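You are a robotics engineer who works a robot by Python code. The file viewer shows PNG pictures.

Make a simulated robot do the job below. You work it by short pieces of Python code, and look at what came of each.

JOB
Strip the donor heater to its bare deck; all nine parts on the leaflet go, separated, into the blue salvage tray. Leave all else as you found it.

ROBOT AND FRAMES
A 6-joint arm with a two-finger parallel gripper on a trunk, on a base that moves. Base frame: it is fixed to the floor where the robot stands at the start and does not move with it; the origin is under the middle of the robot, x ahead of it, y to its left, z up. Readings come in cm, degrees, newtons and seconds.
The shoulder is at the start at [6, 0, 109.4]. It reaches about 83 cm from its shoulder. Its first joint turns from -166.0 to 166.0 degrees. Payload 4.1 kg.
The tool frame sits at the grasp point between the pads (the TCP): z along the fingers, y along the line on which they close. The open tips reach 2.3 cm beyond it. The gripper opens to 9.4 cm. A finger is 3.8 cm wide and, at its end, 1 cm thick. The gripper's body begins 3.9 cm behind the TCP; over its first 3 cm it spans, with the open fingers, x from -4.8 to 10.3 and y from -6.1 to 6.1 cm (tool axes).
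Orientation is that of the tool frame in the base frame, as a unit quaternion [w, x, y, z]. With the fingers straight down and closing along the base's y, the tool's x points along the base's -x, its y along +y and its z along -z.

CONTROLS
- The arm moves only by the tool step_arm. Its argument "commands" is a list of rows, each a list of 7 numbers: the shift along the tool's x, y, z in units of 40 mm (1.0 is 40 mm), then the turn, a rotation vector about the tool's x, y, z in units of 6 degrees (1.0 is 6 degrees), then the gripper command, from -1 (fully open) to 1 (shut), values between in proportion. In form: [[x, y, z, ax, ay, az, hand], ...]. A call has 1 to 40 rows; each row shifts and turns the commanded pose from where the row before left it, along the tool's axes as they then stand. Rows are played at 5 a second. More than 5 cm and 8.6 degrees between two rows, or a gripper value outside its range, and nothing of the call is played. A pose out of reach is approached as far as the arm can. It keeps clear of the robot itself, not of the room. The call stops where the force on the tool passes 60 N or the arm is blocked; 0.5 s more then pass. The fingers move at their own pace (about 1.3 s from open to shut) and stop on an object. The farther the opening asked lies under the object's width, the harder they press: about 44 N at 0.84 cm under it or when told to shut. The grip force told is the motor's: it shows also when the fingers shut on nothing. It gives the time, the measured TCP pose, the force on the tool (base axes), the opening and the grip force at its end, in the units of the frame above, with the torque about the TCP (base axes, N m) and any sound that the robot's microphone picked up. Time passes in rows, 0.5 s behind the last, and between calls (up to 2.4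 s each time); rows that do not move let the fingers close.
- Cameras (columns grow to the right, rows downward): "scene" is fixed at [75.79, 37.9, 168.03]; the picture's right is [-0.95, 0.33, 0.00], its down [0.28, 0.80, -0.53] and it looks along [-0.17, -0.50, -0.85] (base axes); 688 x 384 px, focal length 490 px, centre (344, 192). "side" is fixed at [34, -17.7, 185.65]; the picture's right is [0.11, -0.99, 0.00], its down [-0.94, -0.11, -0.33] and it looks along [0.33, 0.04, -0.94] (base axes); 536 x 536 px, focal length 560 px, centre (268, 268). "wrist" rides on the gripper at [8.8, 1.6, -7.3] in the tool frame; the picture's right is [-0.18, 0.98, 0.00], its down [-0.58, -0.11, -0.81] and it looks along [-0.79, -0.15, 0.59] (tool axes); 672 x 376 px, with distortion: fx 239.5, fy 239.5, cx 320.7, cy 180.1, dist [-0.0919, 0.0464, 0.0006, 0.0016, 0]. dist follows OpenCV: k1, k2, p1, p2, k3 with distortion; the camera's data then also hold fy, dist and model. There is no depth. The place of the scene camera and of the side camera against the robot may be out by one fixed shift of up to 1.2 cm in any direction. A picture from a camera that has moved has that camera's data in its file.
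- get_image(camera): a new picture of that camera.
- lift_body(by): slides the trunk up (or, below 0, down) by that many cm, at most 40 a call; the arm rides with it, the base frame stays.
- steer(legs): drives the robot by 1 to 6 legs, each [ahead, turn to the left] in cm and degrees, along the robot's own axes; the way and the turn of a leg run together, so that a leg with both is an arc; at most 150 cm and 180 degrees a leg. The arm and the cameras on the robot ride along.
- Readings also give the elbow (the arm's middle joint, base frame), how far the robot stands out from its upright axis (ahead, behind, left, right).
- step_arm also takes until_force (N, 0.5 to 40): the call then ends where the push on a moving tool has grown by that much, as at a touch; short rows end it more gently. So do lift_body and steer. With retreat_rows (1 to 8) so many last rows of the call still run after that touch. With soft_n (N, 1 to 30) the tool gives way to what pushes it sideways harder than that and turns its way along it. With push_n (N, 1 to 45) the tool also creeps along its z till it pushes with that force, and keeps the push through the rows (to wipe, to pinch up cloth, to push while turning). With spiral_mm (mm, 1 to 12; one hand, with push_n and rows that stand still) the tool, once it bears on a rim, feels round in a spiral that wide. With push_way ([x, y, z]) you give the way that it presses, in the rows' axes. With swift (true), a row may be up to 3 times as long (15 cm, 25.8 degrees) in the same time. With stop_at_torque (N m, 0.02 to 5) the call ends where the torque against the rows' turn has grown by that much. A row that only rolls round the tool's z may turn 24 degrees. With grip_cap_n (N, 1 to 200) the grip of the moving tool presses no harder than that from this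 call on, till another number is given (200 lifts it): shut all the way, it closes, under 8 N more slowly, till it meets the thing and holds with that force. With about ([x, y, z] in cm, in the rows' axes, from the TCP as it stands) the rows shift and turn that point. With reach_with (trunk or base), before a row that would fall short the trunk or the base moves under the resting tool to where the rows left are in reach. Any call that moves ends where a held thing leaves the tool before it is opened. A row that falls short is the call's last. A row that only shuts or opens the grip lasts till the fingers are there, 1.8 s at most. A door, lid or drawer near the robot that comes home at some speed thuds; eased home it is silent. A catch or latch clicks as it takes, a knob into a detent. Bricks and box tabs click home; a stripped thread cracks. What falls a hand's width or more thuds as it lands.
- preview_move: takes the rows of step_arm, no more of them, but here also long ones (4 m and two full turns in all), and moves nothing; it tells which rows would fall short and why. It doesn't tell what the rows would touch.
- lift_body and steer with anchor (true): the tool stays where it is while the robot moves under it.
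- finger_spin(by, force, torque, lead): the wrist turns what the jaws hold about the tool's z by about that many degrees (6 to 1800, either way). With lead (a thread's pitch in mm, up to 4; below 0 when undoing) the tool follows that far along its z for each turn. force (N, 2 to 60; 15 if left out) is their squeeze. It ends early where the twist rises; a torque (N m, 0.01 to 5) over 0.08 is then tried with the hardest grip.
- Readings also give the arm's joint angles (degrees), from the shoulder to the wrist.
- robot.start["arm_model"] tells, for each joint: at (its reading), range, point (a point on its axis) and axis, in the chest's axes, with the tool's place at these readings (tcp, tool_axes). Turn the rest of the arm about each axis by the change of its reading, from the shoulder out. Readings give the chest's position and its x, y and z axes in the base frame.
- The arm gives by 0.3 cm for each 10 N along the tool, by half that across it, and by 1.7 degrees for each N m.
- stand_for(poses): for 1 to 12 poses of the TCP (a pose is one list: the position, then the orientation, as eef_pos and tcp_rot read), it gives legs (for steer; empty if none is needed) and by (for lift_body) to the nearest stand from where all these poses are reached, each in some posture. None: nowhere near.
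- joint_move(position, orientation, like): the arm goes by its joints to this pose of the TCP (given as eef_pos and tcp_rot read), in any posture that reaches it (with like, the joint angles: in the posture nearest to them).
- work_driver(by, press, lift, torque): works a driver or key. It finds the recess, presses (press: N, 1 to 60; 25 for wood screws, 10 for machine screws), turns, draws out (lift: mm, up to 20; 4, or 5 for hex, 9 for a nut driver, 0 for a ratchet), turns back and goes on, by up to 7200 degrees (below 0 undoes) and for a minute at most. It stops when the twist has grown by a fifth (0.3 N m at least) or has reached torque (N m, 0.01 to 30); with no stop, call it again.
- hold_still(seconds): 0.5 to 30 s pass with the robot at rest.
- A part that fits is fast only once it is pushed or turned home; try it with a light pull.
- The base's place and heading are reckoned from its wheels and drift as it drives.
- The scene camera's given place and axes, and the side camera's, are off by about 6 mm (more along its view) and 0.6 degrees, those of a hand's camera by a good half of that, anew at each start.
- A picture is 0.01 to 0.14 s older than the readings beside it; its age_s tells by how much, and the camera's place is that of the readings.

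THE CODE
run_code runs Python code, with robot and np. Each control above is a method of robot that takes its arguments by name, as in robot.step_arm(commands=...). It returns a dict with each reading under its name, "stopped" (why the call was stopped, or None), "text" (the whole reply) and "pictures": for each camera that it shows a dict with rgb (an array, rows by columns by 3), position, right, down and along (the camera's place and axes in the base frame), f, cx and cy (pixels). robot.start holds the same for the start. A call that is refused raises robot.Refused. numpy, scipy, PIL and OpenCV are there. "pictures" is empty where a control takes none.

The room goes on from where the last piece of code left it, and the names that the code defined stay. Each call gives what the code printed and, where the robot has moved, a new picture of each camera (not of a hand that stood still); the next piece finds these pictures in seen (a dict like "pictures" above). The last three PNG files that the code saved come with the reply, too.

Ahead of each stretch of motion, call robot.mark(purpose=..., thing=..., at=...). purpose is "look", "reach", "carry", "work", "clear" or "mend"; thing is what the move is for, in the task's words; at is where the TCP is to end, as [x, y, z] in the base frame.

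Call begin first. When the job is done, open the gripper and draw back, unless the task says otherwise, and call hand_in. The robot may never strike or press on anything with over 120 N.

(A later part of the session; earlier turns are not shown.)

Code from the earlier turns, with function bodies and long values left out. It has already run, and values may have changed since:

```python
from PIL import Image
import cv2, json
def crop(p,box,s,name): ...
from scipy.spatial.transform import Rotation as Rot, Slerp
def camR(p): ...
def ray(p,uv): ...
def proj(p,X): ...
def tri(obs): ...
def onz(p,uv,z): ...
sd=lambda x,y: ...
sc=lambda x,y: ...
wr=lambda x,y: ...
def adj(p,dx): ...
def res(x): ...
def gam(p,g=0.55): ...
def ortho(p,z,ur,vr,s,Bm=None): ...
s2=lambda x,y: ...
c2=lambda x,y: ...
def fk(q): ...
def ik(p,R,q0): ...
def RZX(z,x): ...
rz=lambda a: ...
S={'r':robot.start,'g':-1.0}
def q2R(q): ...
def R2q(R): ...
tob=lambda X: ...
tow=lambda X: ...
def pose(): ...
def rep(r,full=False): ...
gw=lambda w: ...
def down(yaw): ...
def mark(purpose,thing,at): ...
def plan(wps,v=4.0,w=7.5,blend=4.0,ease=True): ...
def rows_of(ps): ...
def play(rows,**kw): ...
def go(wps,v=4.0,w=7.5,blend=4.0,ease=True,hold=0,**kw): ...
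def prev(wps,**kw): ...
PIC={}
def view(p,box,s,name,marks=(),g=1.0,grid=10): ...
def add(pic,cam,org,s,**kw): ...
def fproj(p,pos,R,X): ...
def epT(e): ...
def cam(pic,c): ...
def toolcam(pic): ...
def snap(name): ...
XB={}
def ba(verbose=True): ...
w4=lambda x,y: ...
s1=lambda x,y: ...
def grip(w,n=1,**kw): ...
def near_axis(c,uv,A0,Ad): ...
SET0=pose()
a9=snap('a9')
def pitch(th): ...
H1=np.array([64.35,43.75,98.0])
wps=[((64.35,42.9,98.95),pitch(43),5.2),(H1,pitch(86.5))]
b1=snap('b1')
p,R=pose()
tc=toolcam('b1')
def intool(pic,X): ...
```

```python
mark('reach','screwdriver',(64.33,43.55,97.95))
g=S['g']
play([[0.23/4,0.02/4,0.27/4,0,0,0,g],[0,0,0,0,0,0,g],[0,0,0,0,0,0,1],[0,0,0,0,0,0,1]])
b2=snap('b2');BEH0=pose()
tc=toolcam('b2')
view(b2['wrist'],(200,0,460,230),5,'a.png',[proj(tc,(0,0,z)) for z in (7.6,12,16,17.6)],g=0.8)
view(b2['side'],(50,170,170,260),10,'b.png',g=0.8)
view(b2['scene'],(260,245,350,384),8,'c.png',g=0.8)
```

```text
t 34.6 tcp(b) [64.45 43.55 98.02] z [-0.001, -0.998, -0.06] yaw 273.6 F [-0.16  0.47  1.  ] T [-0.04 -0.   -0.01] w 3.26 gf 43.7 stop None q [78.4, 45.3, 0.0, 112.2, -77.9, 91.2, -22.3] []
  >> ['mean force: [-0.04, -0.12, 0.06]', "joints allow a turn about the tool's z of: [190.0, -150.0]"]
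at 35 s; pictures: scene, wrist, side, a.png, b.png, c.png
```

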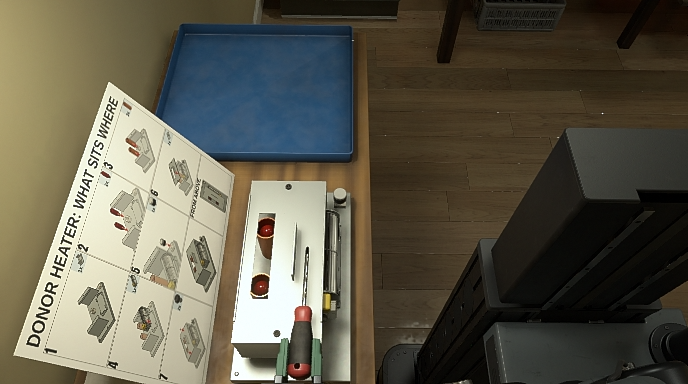

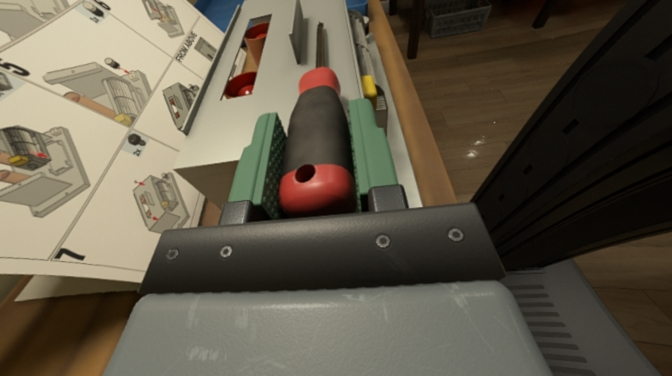

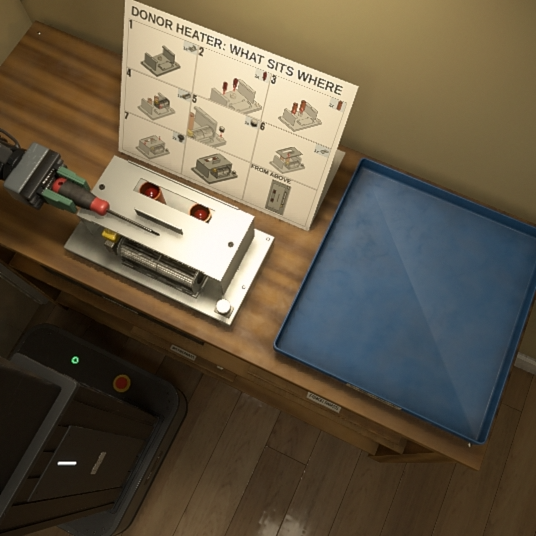

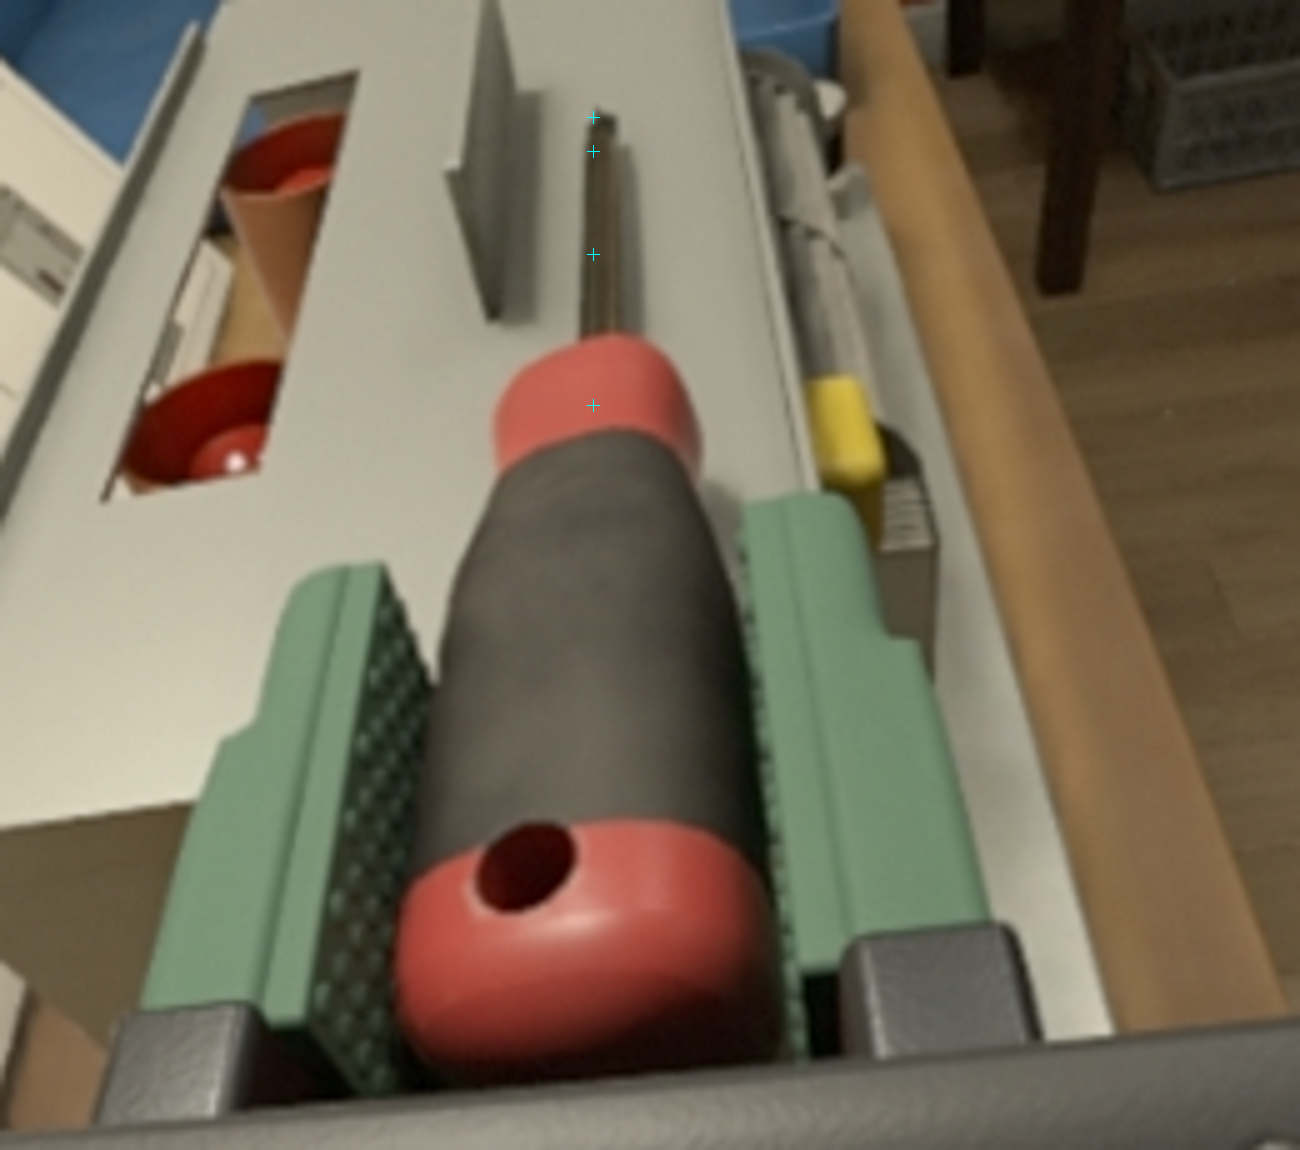

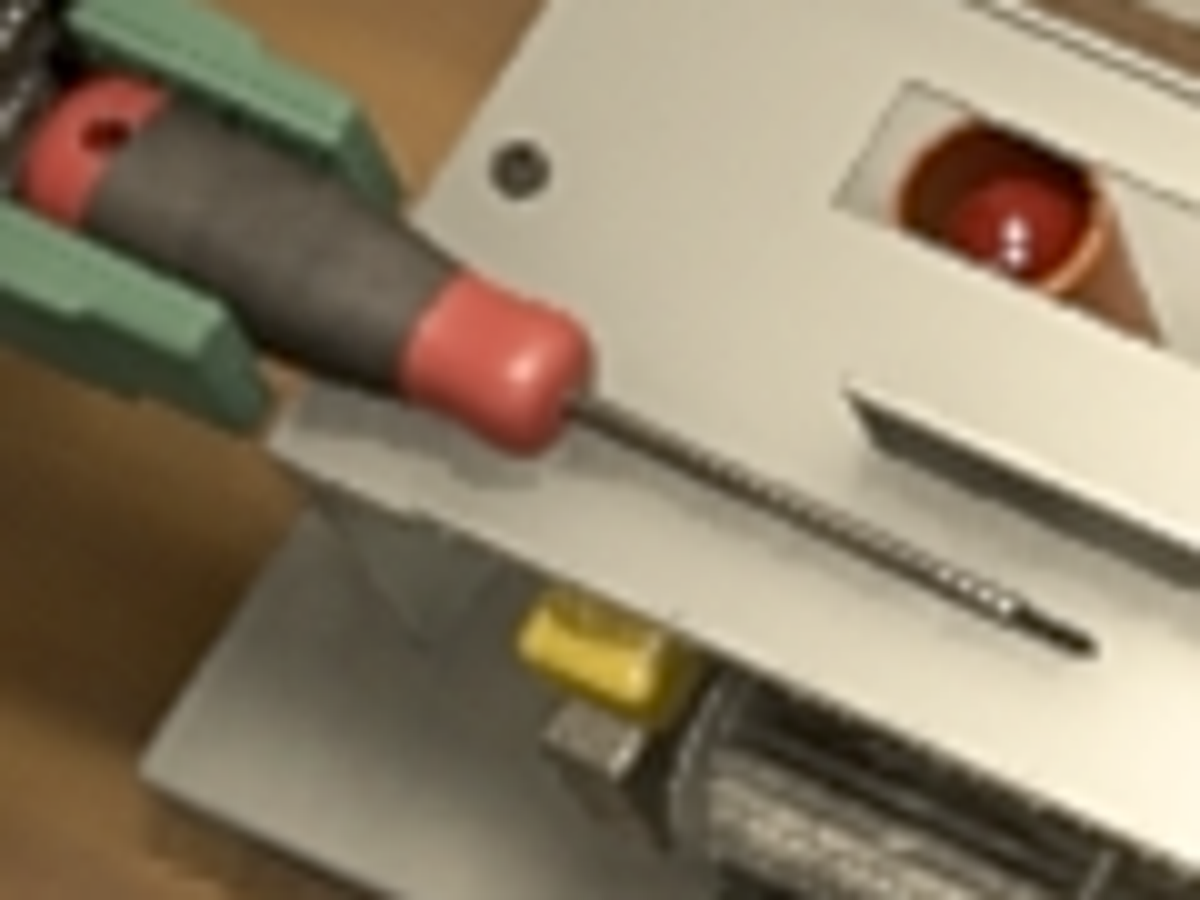

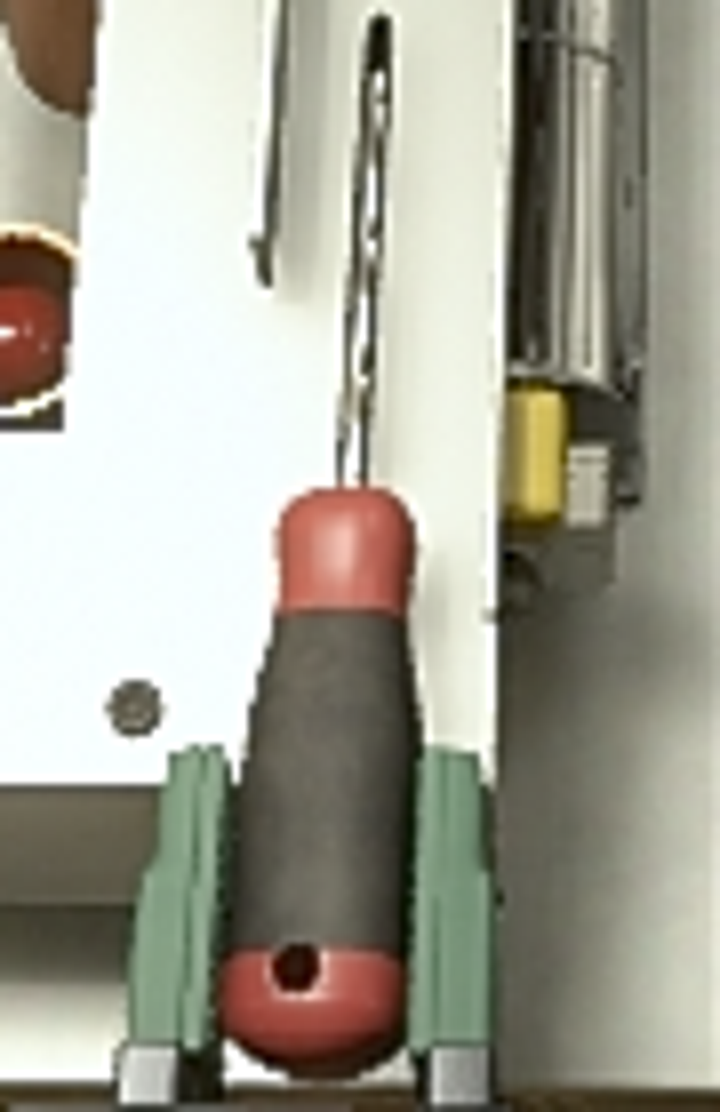

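```python
TIP=np.array([0.05,0.08,17.65])
def tipwp(t,R): return (np.array(t)-R@TIP,R)
p,R=pose();t0=p+R@TIP;R1=down(175);sl=Slerp([0,1],Rot.from_matrix([R,R1]))
t1=np.r_[XB['screwB'][:2],97.4]
wps=[(p+[0,0.3,3.5],R)]+[tipwp(t0+(t1-t0)*a+[0,0,4.5-2.5*a*a],sl(a).as_matrix()) for a in (.2,.4,.6,.8,1)]+[tipwp(t1,R1)]
prev(wps)
mark('carry','screwdriver',wps[-1][0])
go(wps,v=3,w=7)
def look3(name,X,h=(22,16,16),marks=(),g=0.8,fn='a.png'):
    P=PIC[name] if name in PIC else snap(name);ims=[];S['org']={}
    for c,hh in zip(['wrist','scene','side'],h):
        C=cam(name,c);uv=np.round(proj(C,X));box=(uv[0]-hh,uv[1]-hh,uv[0]+hh,uv[1]+hh);s=480/(2*hh)
        ims.append(np.array(view(P[c],box,s,None,[proj(C,m) for m in marks],g).resize((480,480))));S['org'][c]=(np.array(box[:2]),s)
    Image.fromarray(np.hstack(ims)).save(fn)
def px(c,x,y):
    o,s=S['org'][c];return o+np.array([x-480*['wrist','scene','side'].index(c),y])/s
look3('b3',t1)
```

```text
every row is in reach
t 39.3 tcp(b) [ 68.04  39.62 115.06] z [0.003, -0.008, -1.0] yaw 174.8 F [ 0.92 -0.22 -0.6 ] T [-0.04 -0.03  0.02] w 3.26 gf 43.9 stop None q [106.8, 16.4, 0.0, 89.1, -0.4, 74.3, -11.6] []
  >> ["joints allow a turn about the tool's z of: [180.0, -160.0]"]
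at 39 s; pictures: scene, wrist, side, a.png
```

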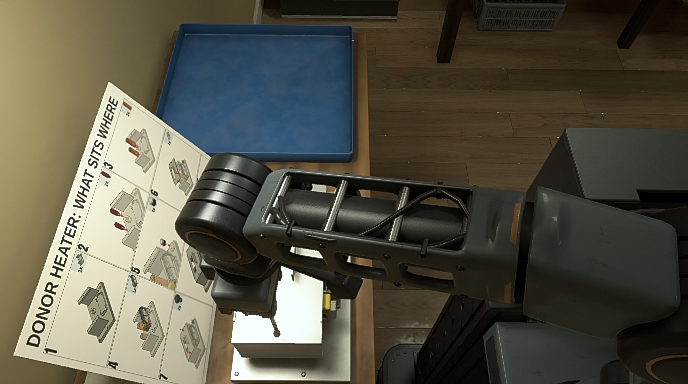

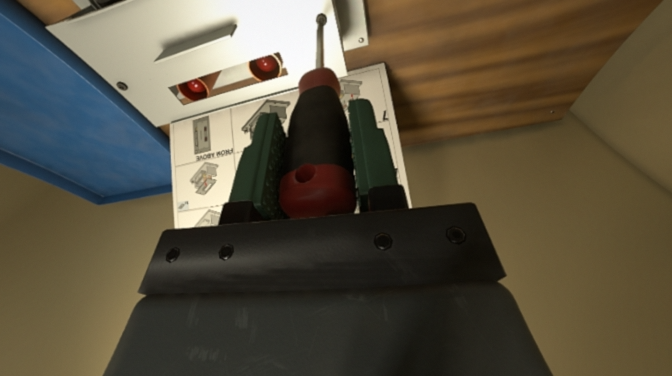

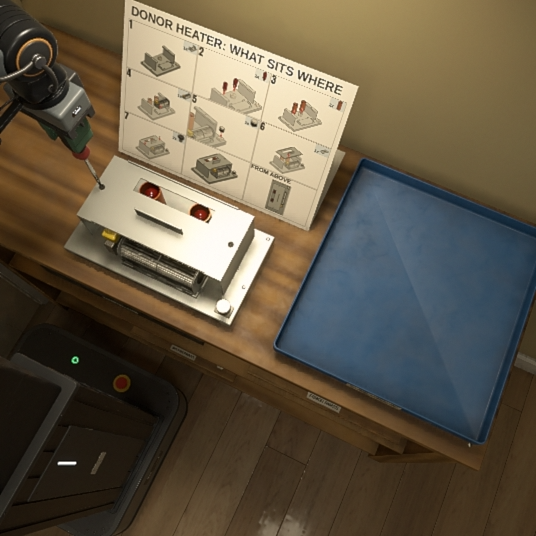

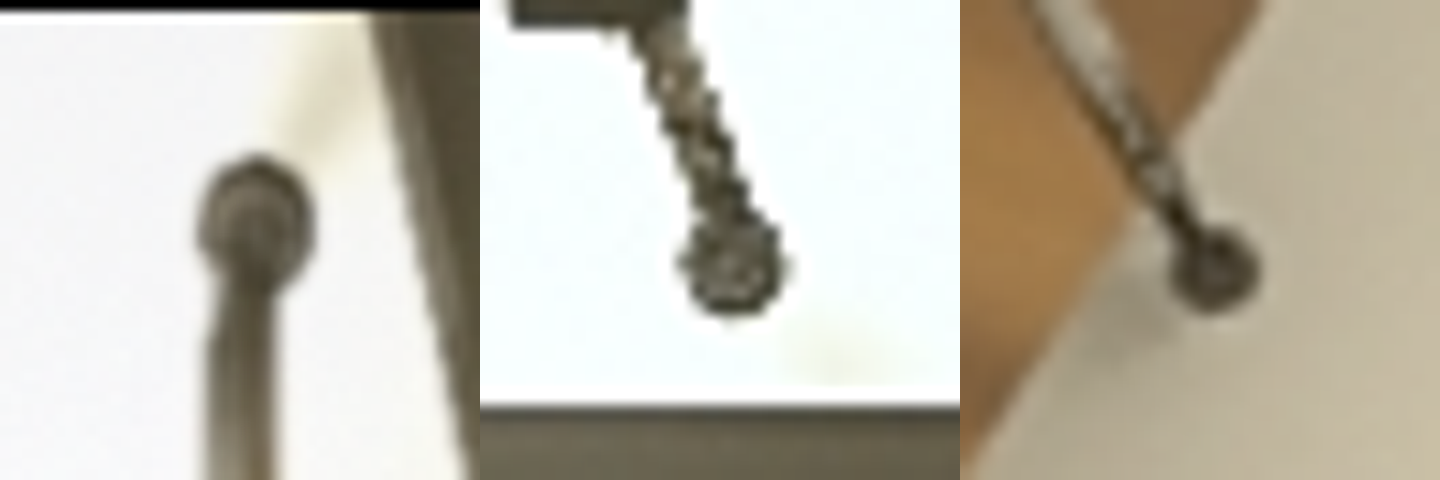

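```python
def shaft_off(name,meas,z=96.55):
    A=[];b=[]
    for c,(a1,a2,sc_) in meas.items():
        C=cam(name,c);P1,P2,Pc=[onz(C,px(c,*a),z)[:2] for a in (a1,a2,sc_)]
        d=P2-P1;n=np.array([-d[1],d[0]])/np.linalg.norm(d);A.append(n);b.append(n@(P1-Pc))
    x=np.linalg.lstsq(np.array(A),np.array(b),rcond=None)[0];print('tip off',x,'res',np.array(A)@x-b);return x
off=shaft_off('b3',{'wrist':((242,470),(243,330),(256,227)),'scene':((660,35),(720,195),(733,263)),'side':((1055,5),(1175,210),(1215,269))})
p,R=pose();pt=p+np.r_[-off,-0.25]
mark('work','left cover screw',pt)
go([(pt,)])
r=rep(robot.work_driver(by=-720,press=10,lift=4),True)
look3('b4',t1)
```

```text
tip off [-0.1  -0.07] res [-0.01  0.01  0.01]
t 39.7 tcp(b) [ 68.08  39.75 114.77] z [0.001, -0.01, -1.0] yaw 174.9 F [-0.38 -0.13 -1.1 ] T [0.01 0.04 0.03] w 3.26 gf 43.6 stop None q [106.6, 16.5, 0.0, 89.5, -0.4, 73.8, -11.4] []
  >> ["joints allow a turn about the tool's z of: [180.0, -160.0]"]
time_s: 100.0
eef_pos: [78.0, 15.74, 114.9]
tcp_rot: [-0.002, 0.732, -0.681, 0.003]
force: [0.7, 0.0, 0.2]
wrist_torque: [0.02, 0.01, -0.03]
gripper_width: 3.25
finger_force: 43.7
joint angles: [106.9, 16.3, 0.0, 89.5, 0.1, 74.0, -129.8]
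elbow: [50.87, 34.95, 138.34]
trunk travel left (down, up): [-52.4, 6.6]
robot x, y, heading: [39.17, 36.87, 71.3]
stands out: [26.1, 25.9, 27.5, 49.2]
chest position: [38.81, 36.6, 109.41]
chest axes: [[0.3203, 0.9473, 0.0], [-0.9473, 0.3203, -0.0001], [-0.0001, 0.0, 1.0]]
turned: -655.0
t 100.0 tcp(b) [ 68.05  39.76 114.9 ] z [0.007, 0.001, -1.0] yaw 292.8 F [0.66 0.22 0.2 ] T [ 0.02  0.02 -0.03] w 3.25 gf 43.7 stop None q [106.9, 16.3, 0.0, 89.5, 0.1, 74.0, -129.8] []
at 100 s; pictures: scene, wrist, side, a.png
```

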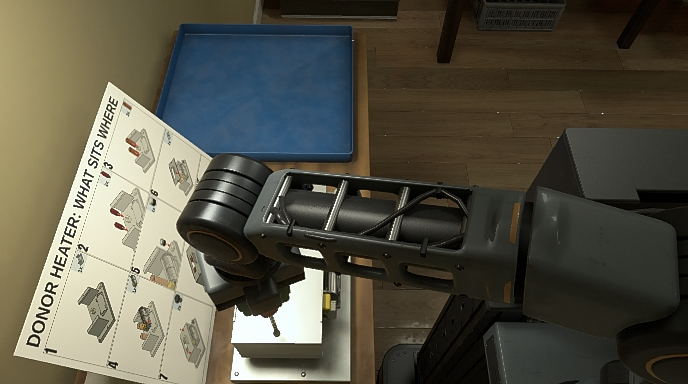

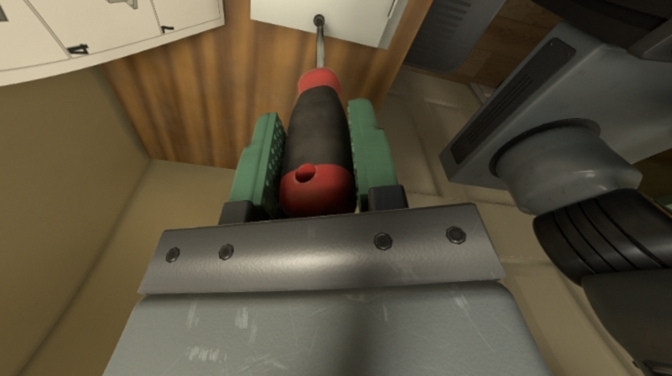

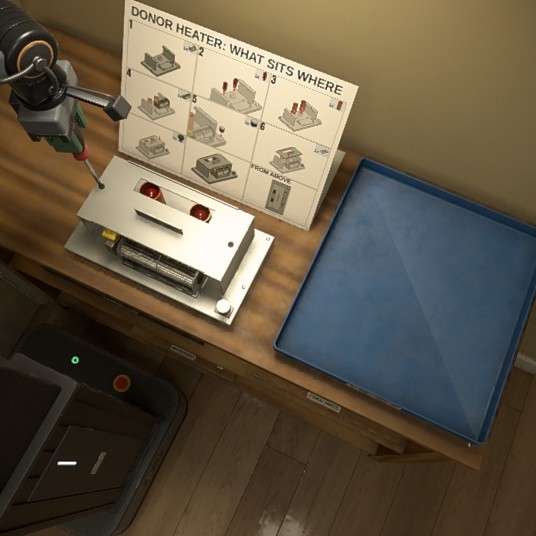

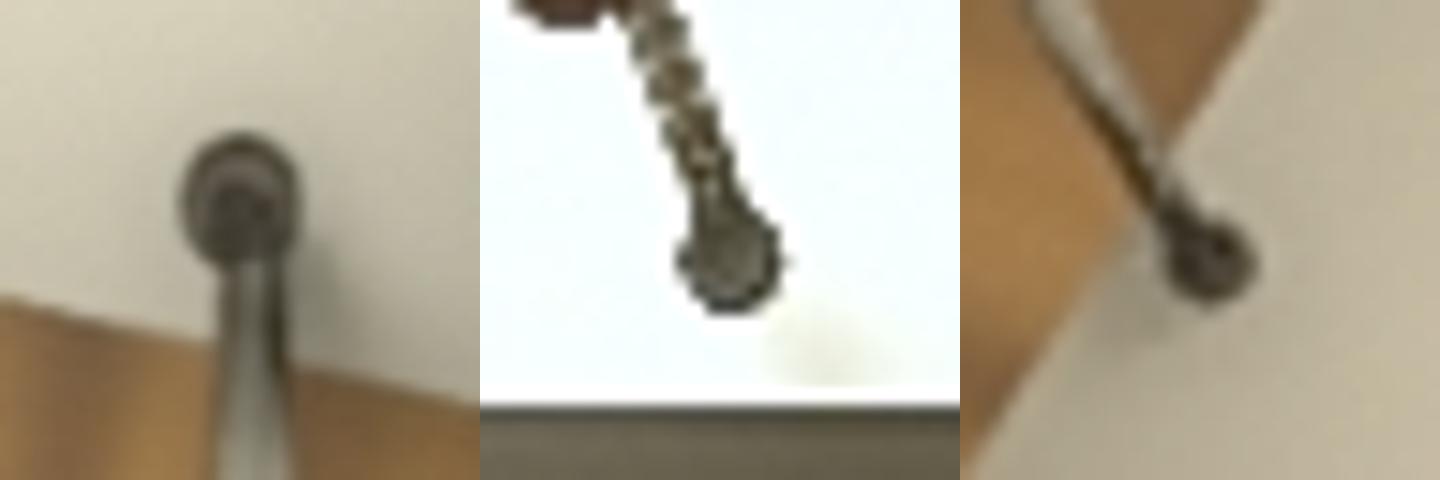

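```python
mark('work','left cover screw',pose()[0])
p,R=pose()
ps=[]
for i in range(12):
    Ri=R@rz(22.5*(i+1));ps.append((p+R@TIP-Ri@TIP+np.array([.06,.04,0])*(i+1)/12,Ri,1))
rows=rows_of(ps)
rows=[[0,0,0,0,0,3.75,1]]*12
play(rows)
look3('b5',t1)
```

```text
t 102.8 tcp(b) [ 68.02  39.56 115.02] z [0.004, 0.001, -1.0] yaw 23.1 F [-0.26  0.44 -0.5 ] T [0.01 0.01 0.01] w 3.25 gf 44.0 stop None q [107.0, 16.3, 0.0, 89.5, 0.1, 74.0, 139.9] []
  >> ["joints allow a turn about the tool's z of: [30.0, -310.0]"]
at 103 s; pictures: scene, wrist, side, a.png
```

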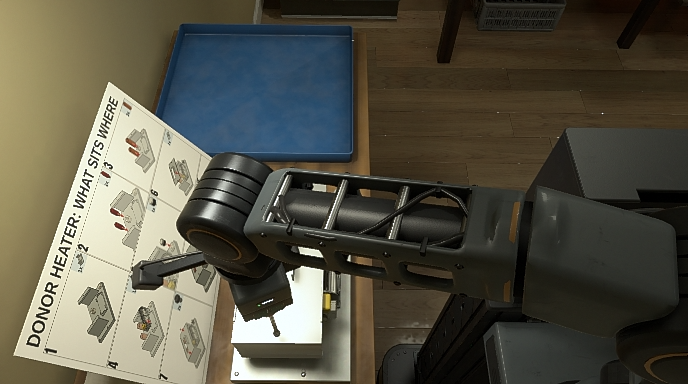

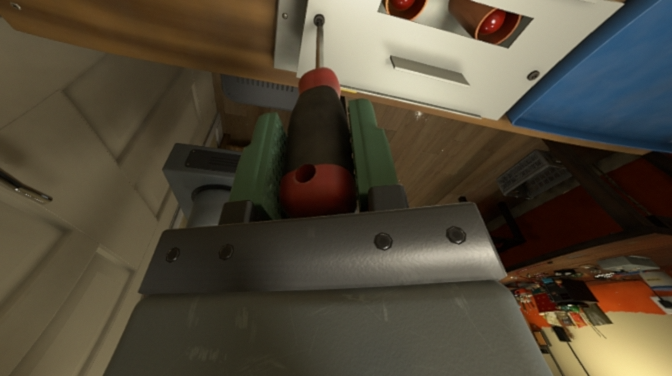

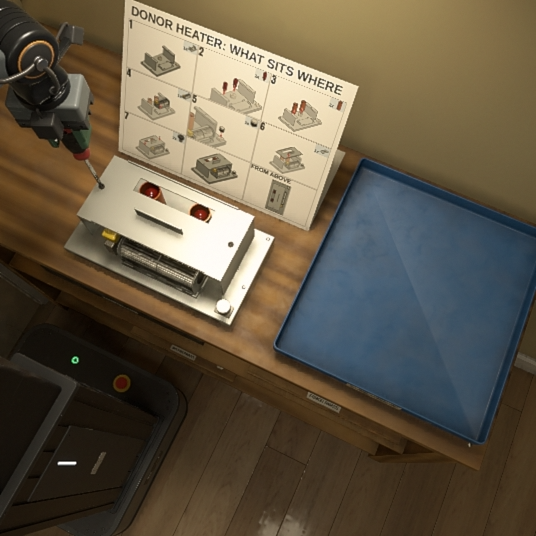

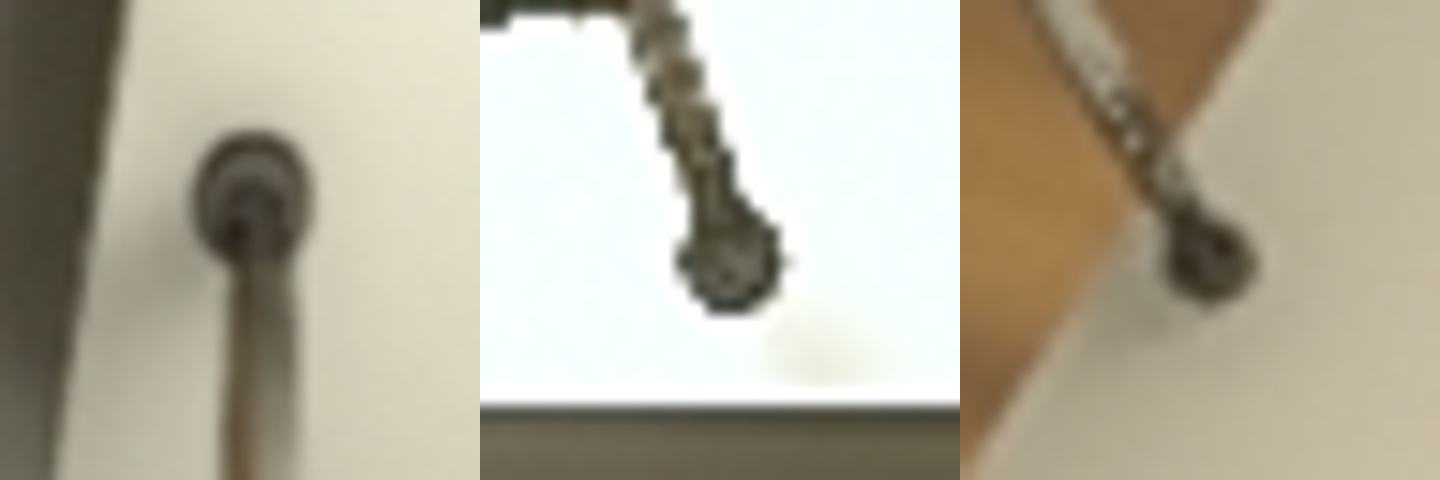

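```python
mark('work','left cover screw',pose()[0]-[0,0,.5])
play([[0,0,0.06,0,0,0,1]]*2+[[0,0,0,0,0,0,1]],push_n=9)
play([[0,0,0,0,0,-a,1] for a in [1,2]+[3]*14],push_n=9)
look3('b6',t1)
def blob(p,uv,r=6):
    a=p['rgb'].astype(float).mean(2);x0,y0=int(uv[0]),int(uv[1]);w=a[y0-r:y0+r+1,x0-r:x0+r+1]
    return w
```

```text
t 103.5 tcp(b) [ 67.93  39.59 114.43] z [0.009, 0.004, -1.0] yaw 23.2 F [-0.45  0.69 15.7 ] T [ 0.11  0.09 -0.02] w 3.25 gf 43.5 stop None q [107.1, 16.5, 0.0, 90.2, 0.3, 72.9, 139.7] []
  >> ["joints allow a turn about the tool's z of: [30.0, -310.0]"]
t 107.2 tcp(b) [ 67.91  39.6  114.49] z [0.014, 0.002, -1.0] yaw 292.8 F [0.79 0.16 9.2 ] T [ 0.05 -0.11 -0.02] w 3.25 gf 44.2 stop None q [107.1, 16.1, 0.0, 90.6, 0.4, 72.5, -130.0] []
  >> ["joints allow a turn about the tool's z of: [300.0, -40.0]"]
at 107 s; pictures: scene, wrist, side, a.png
```

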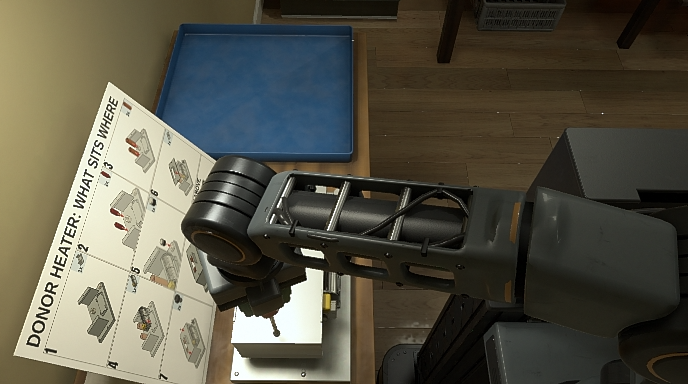

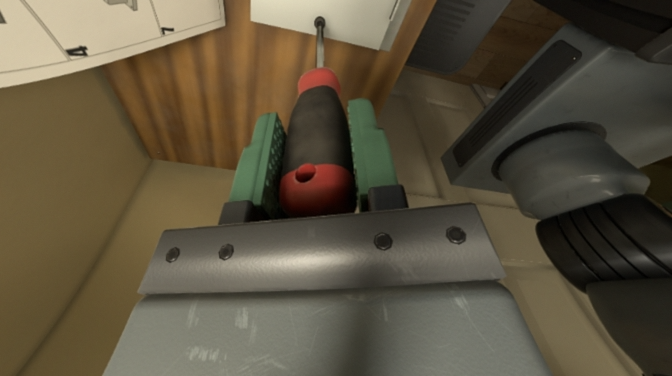

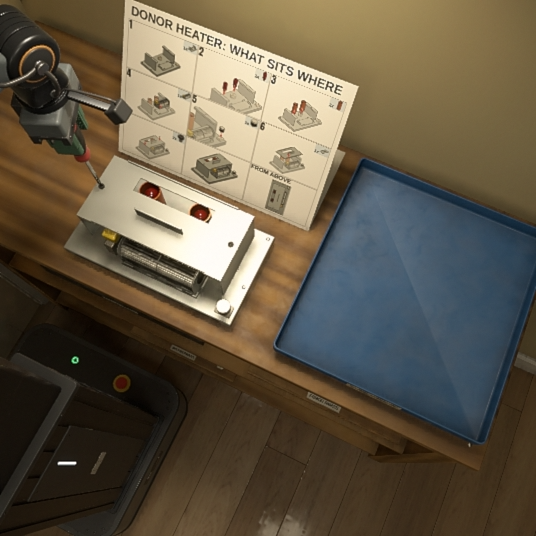

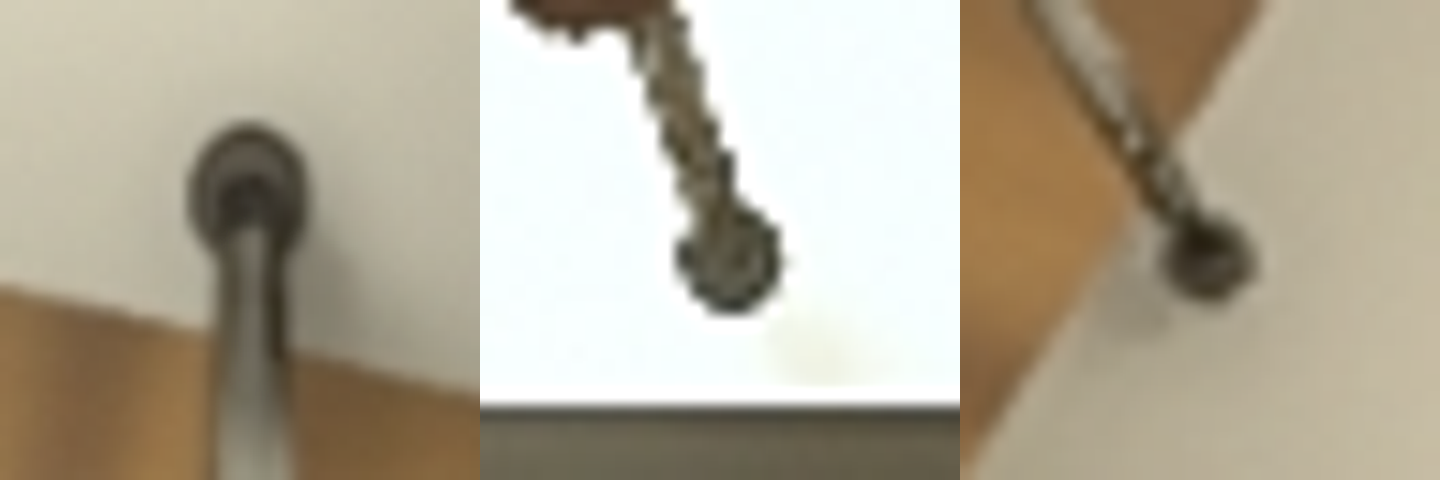

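```python
TIP=np.array([0,0,17.7])
p,R=pose();t2=np.r_[XB['screwA'][:2],97.3];R2=down(150)
pe=tipwp(t2,R2)[0]
wps=[(p+[0,0,2.5],),(pe+[0,0,2],R2),(pe,)]
prev(wps)
mark('carry','screwdriver',pe)
go(wps,v=2.5,w=8.3)
look3('b7',t2)
def cen(p,uv,r=7):
    a=cv2.resize(p['rgb'][int(uv[1])-r:int(uv[1])+r+1,int(uv[0])-r:int(uv[0])+r+1].astype(np.float32).mean(2),None,fx=10,fy=10,interpolation=cv2.INTER_CUBIC)
    yy,xx=np.mgrid[:a.shape[0],:a.shape[1]];X=int(uv[0])-r+(xx+.5)/10;Y=int(uv[1])-r+(yy+.5)/10
    d=np.hypot(X-uv[0],Y-uv[1]);m=(d<r*.7);bg=np.percentile(a[m],80);fg=np.percentile(a[m],10);m&=a<(bg+fg)/2
    return np.array([X[m].mean(),Y[m].mean()])
def scrpos(pic,k):
    return tri([(cam('a0',c),cen(PIC[pic][c],proj(cam('a0',c),XB[k]+[0,0,.1]))) for c in ['side','scene']])[0]
print(scrpos('a0','screwB'),scrpos('a5','screwB'),scrpos('b7','screwB'))
```

```text
every row is in reach
t 111.9 tcp(b) [ 68.24  14.5  114.73] z [-0.011, -0.005, -1.0] yaw 150.3 F [ 0.41 -0.28 -1.7 ] T [-0.03  0.01 -0.02] w 3.25 gf 43.9 stop None q [131.1, 45.7, 0.0, 44.2, -0.5, 90.3, -11.4] []
  >> ["joints allow a turn about the tool's z of: [180.0, -160.0]"]
[68.02 39.77 96.52] [68.02 39.77 96.52] [68.02 39.81 96.86]
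at 112 s; pictures: scene, wrist, side, a.png
```

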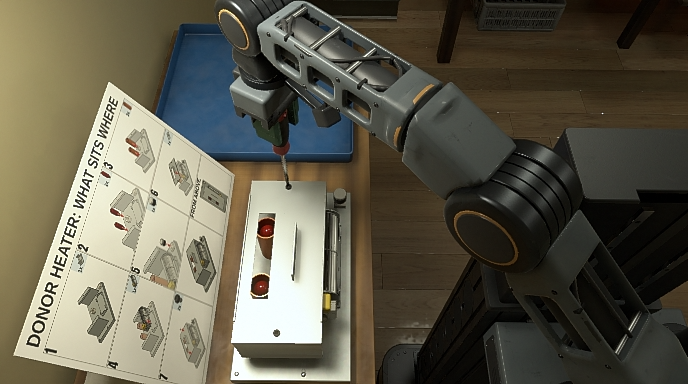

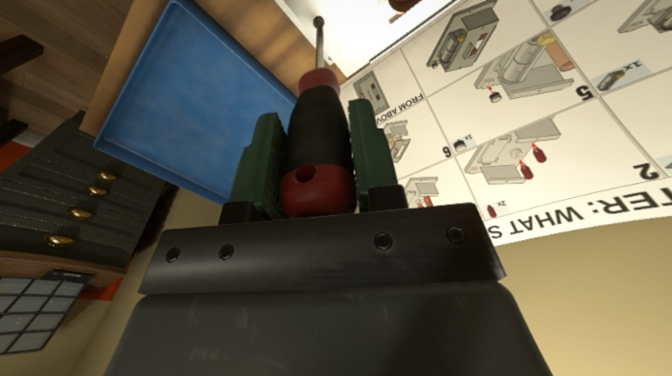

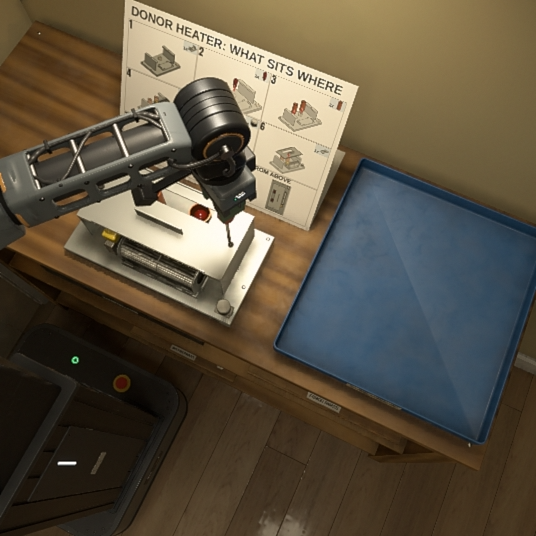

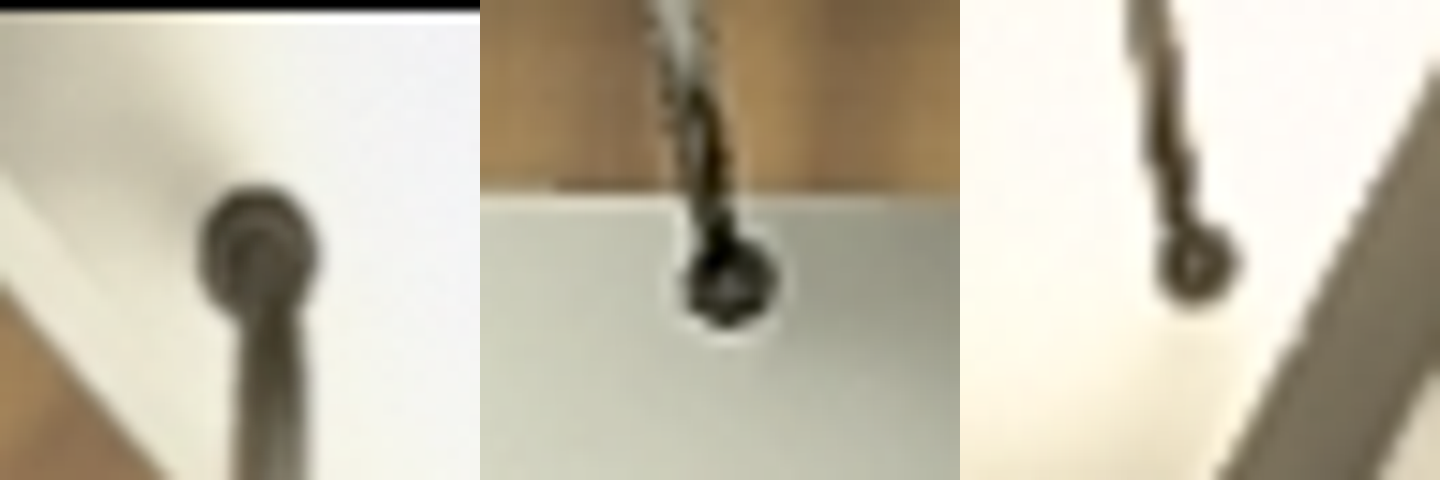

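```python
off=shaft_off('b7',{'wrist':((272,470),(272,340),(258,255)),'scene':((676,10),(713,220),(730,283)),'side':((1144,10),(1178,205),(1197,265))})
p,R=pose();tt=p+R@TIP+np.r_[-off,0.05];w_=tipwp(tt,down(150.3))
mark('work','right cover screw',w_[0])
go([w_])
r=rep(robot.work_driver(by=-180,press=10,lift=4),True)
look3('b8',t2)
```

```text
tip off [0.03 0.14] res [-0.  0.  0.]
t 112.5 tcp(b) [ 68.15  13.93 114.83] z [0.0, 0.004, -1.0] yaw 150.3 F [-0.09 -0.35 -0.5 ] T [-0.01 -0.03 -0.03] w 3.25 gf 43.6 stop None q [131.6, 46.2, 0.0, 43.2, 0.2, 90.7, -12.0] []
  >> ["joints allow a turn about the tool's z of: [180.0, -160.0]"]
time_s: 138.9
eef_pos: [69.91, -8.42, 114.3]
tcp_rot: [0.001, 0.364, 0.932, -0.001]
force: [0.0, 0.4, -1.8]
wrist_torque: [0.01, 0.09, 0.04]
gripper_width: 3.25
finger_force: 43.9
joint angles: [131.4, 45.2, 0.0, 45.5, 0.0, 89.2, -17.4]
elbow: [53.07, 20.98, 128.81]
trunk travel left (down, up): [-52.4, 6.6]
robot x, y, heading: [39.17, 36.87, 71.3]
stands out: [26.1, 38.2, 27.4, 49.1]
chest position: [39.01, 36.54, 109.47]
chest axes: [[0.3203, 0.9473, 0.0003], [-0.9473, 0.3203, 0.0002], [0.0001, -0.0003, 1.0]]
turned: -178.0
t 138.9 tcp(b) [ 68.14  14.28 114.3 ] z [0.002, -0.002, -1.0] yaw 156.0 F [-0.13  0.38 -1.8 ] T [-0.02  0.09  0.04] w 3.25 gf 43.9 stop None q [131.4, 45.2, 0.0, 45.5, 0.0, 89.2, -17.4] []
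at 139 s; pictures: scene, wrist, side, a.png
```

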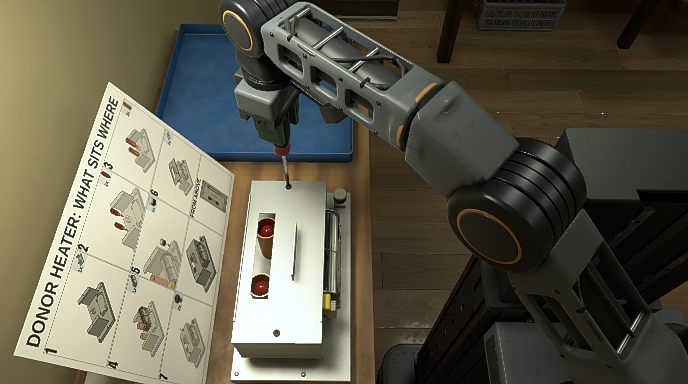

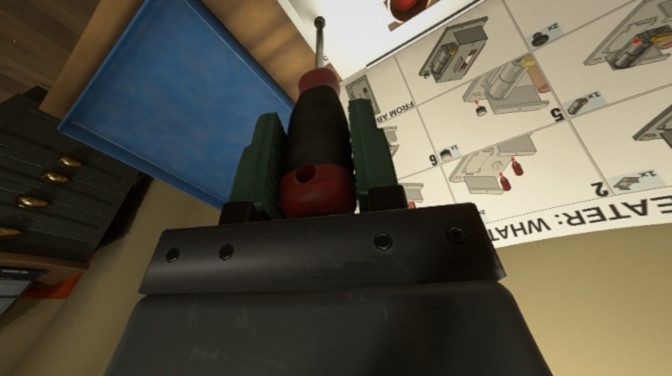

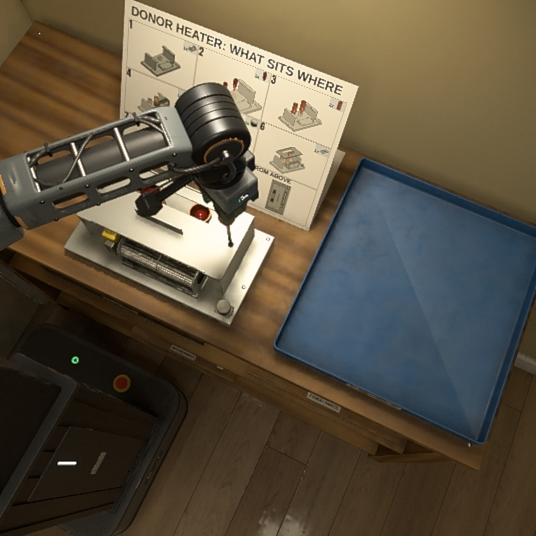

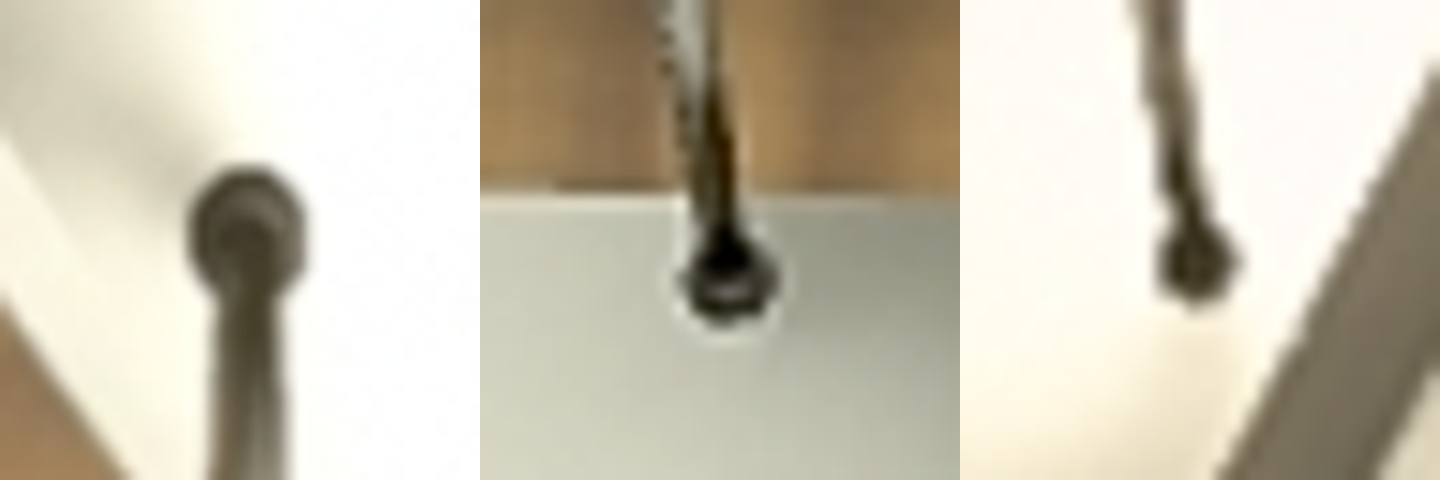

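```python
mark('work','right cover screw',pose()[0])
play([[0,0,0.04,0,0,0,1],[0,0,0,0,0,0,1]]+[[0,0,0,0,0,-a,1] for a in [1,2]+[3]*6+[1.5]],push_n=9)
play([[0,0,-0.1,0,0,0,1],[0,0,-0.1,0,0,0,1],[0,0,0,0,0,0,1]]+[[0,0,0,0,0,3.75,1]]*12)
look3('b9',t2)
```

```text
t 141.6 tcp(b) [ 68.02  14.22 114.24] z [0.008, -0.002, -1.0] yaw 291.1 F [-0.8  1.1  9.3] T [ 0.13 -0.01  0.01] w 3.25 gf 44.3 stop None q [131.6, 44.9, 0.0, 46.1, 0.3, 88.6, -152.6] []
  >> ["joints allow a turn about the tool's z of: [320.0, -20.0]"]
t 145.1 tcp(b) [ 68.19  14.26 114.75] z [0.001, 0.003, -1.0] yaw 21.1 F [0.69 0.45 0.2 ] T [-0.02 -0.01  0.  ] w 3.25 gf 43.9 stop None q [131.5, 45.8, 0.0, 43.9, 0.1, 90.2, 117.3] []
  >> ["joints allow a turn about the tool's z of: [50.0, -290.0]"]
at 145 s; pictures: scene, wrist, side, a.png
```

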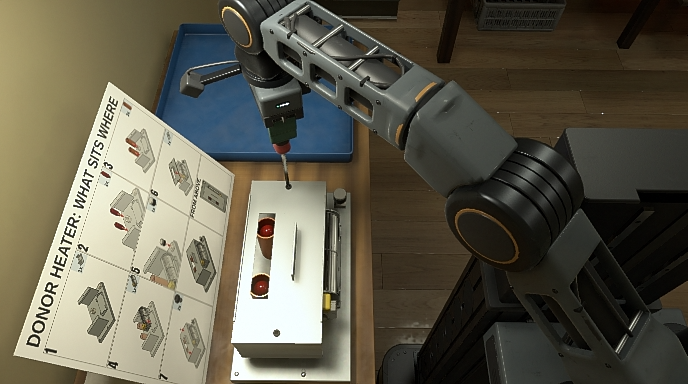

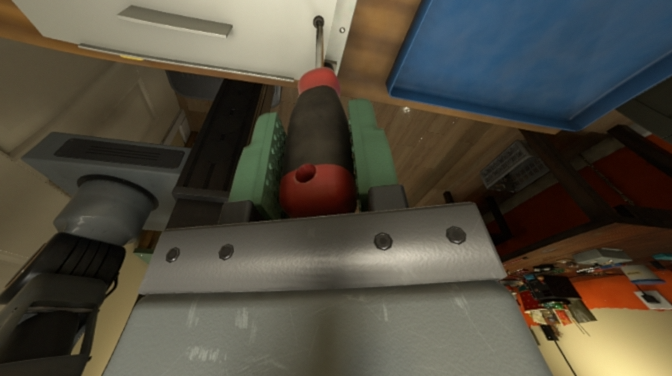

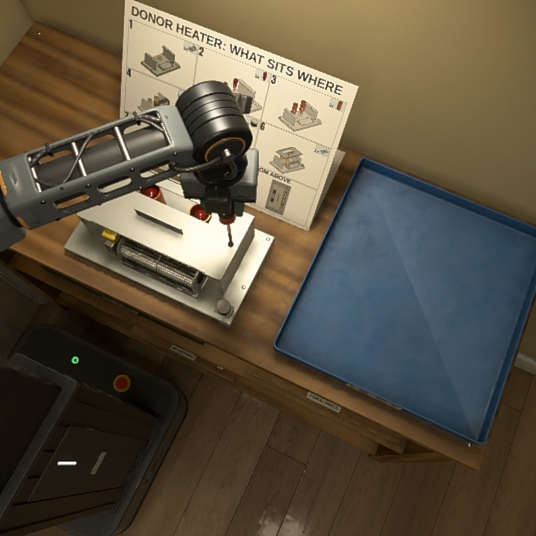

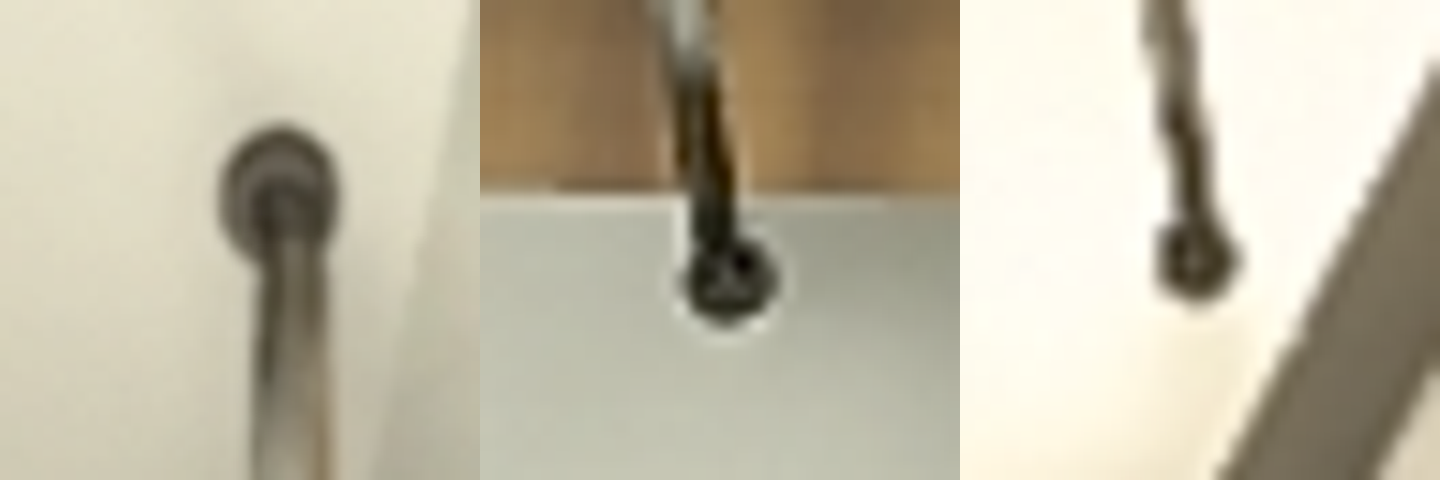

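```python
mark('work','right cover screw',pose()[0]-[0,0,.4])
stroke=[[0,0,0,0,0,-a,1] for a in [1,2]+[3]*14+[1.5]]
play([[0,-0.02,0.04,0,0,0,1],[0,0,0.04,0,0,0,1],[0,0,0,0,0,0,1]]+stroke,push_n=9)
play([[0,0,-0.1,0,0,0,1],[0,0,-0.1,0,0,0,1],[0,0,0,0,0,0,1]]+[[0,0,0,0,0,3.75,1]]*12)
look3('b10',t2)
```

```text
t 149.5 tcp(b) [ 68.07  14.27 114.43] z [0.007, 0.002, -1.0] yaw 300.1 F [-0.09 -0.35  7.  ] T [-0.03  0.02 -0.02] w 3.25 gf 44.1 stop None q [131.5, 45.2, 0.0, 45.4, 0.2, 89.2, -161.5] []
  >> ["joints allow a turn about the tool's z of: [330.0, -10.0]"]
t 153.1 tcp(b) [ 68.22  14.25 114.77] z [0.002, -0.004, -1.0] yaw 30.4 F [ 0.41  0.03 -1.2 ] T [0.01 0.04 0.01] w 3.25 gf 43.8 stop None q [131.3, 45.3, 0.0, 44.7, 0.0, 89.7, 108.4] []
  >> ["joints allow a turn about the tool's z of: [60.0, -280.0]"]
at 153 s; pictures: scene, wrist, side, a.png
```

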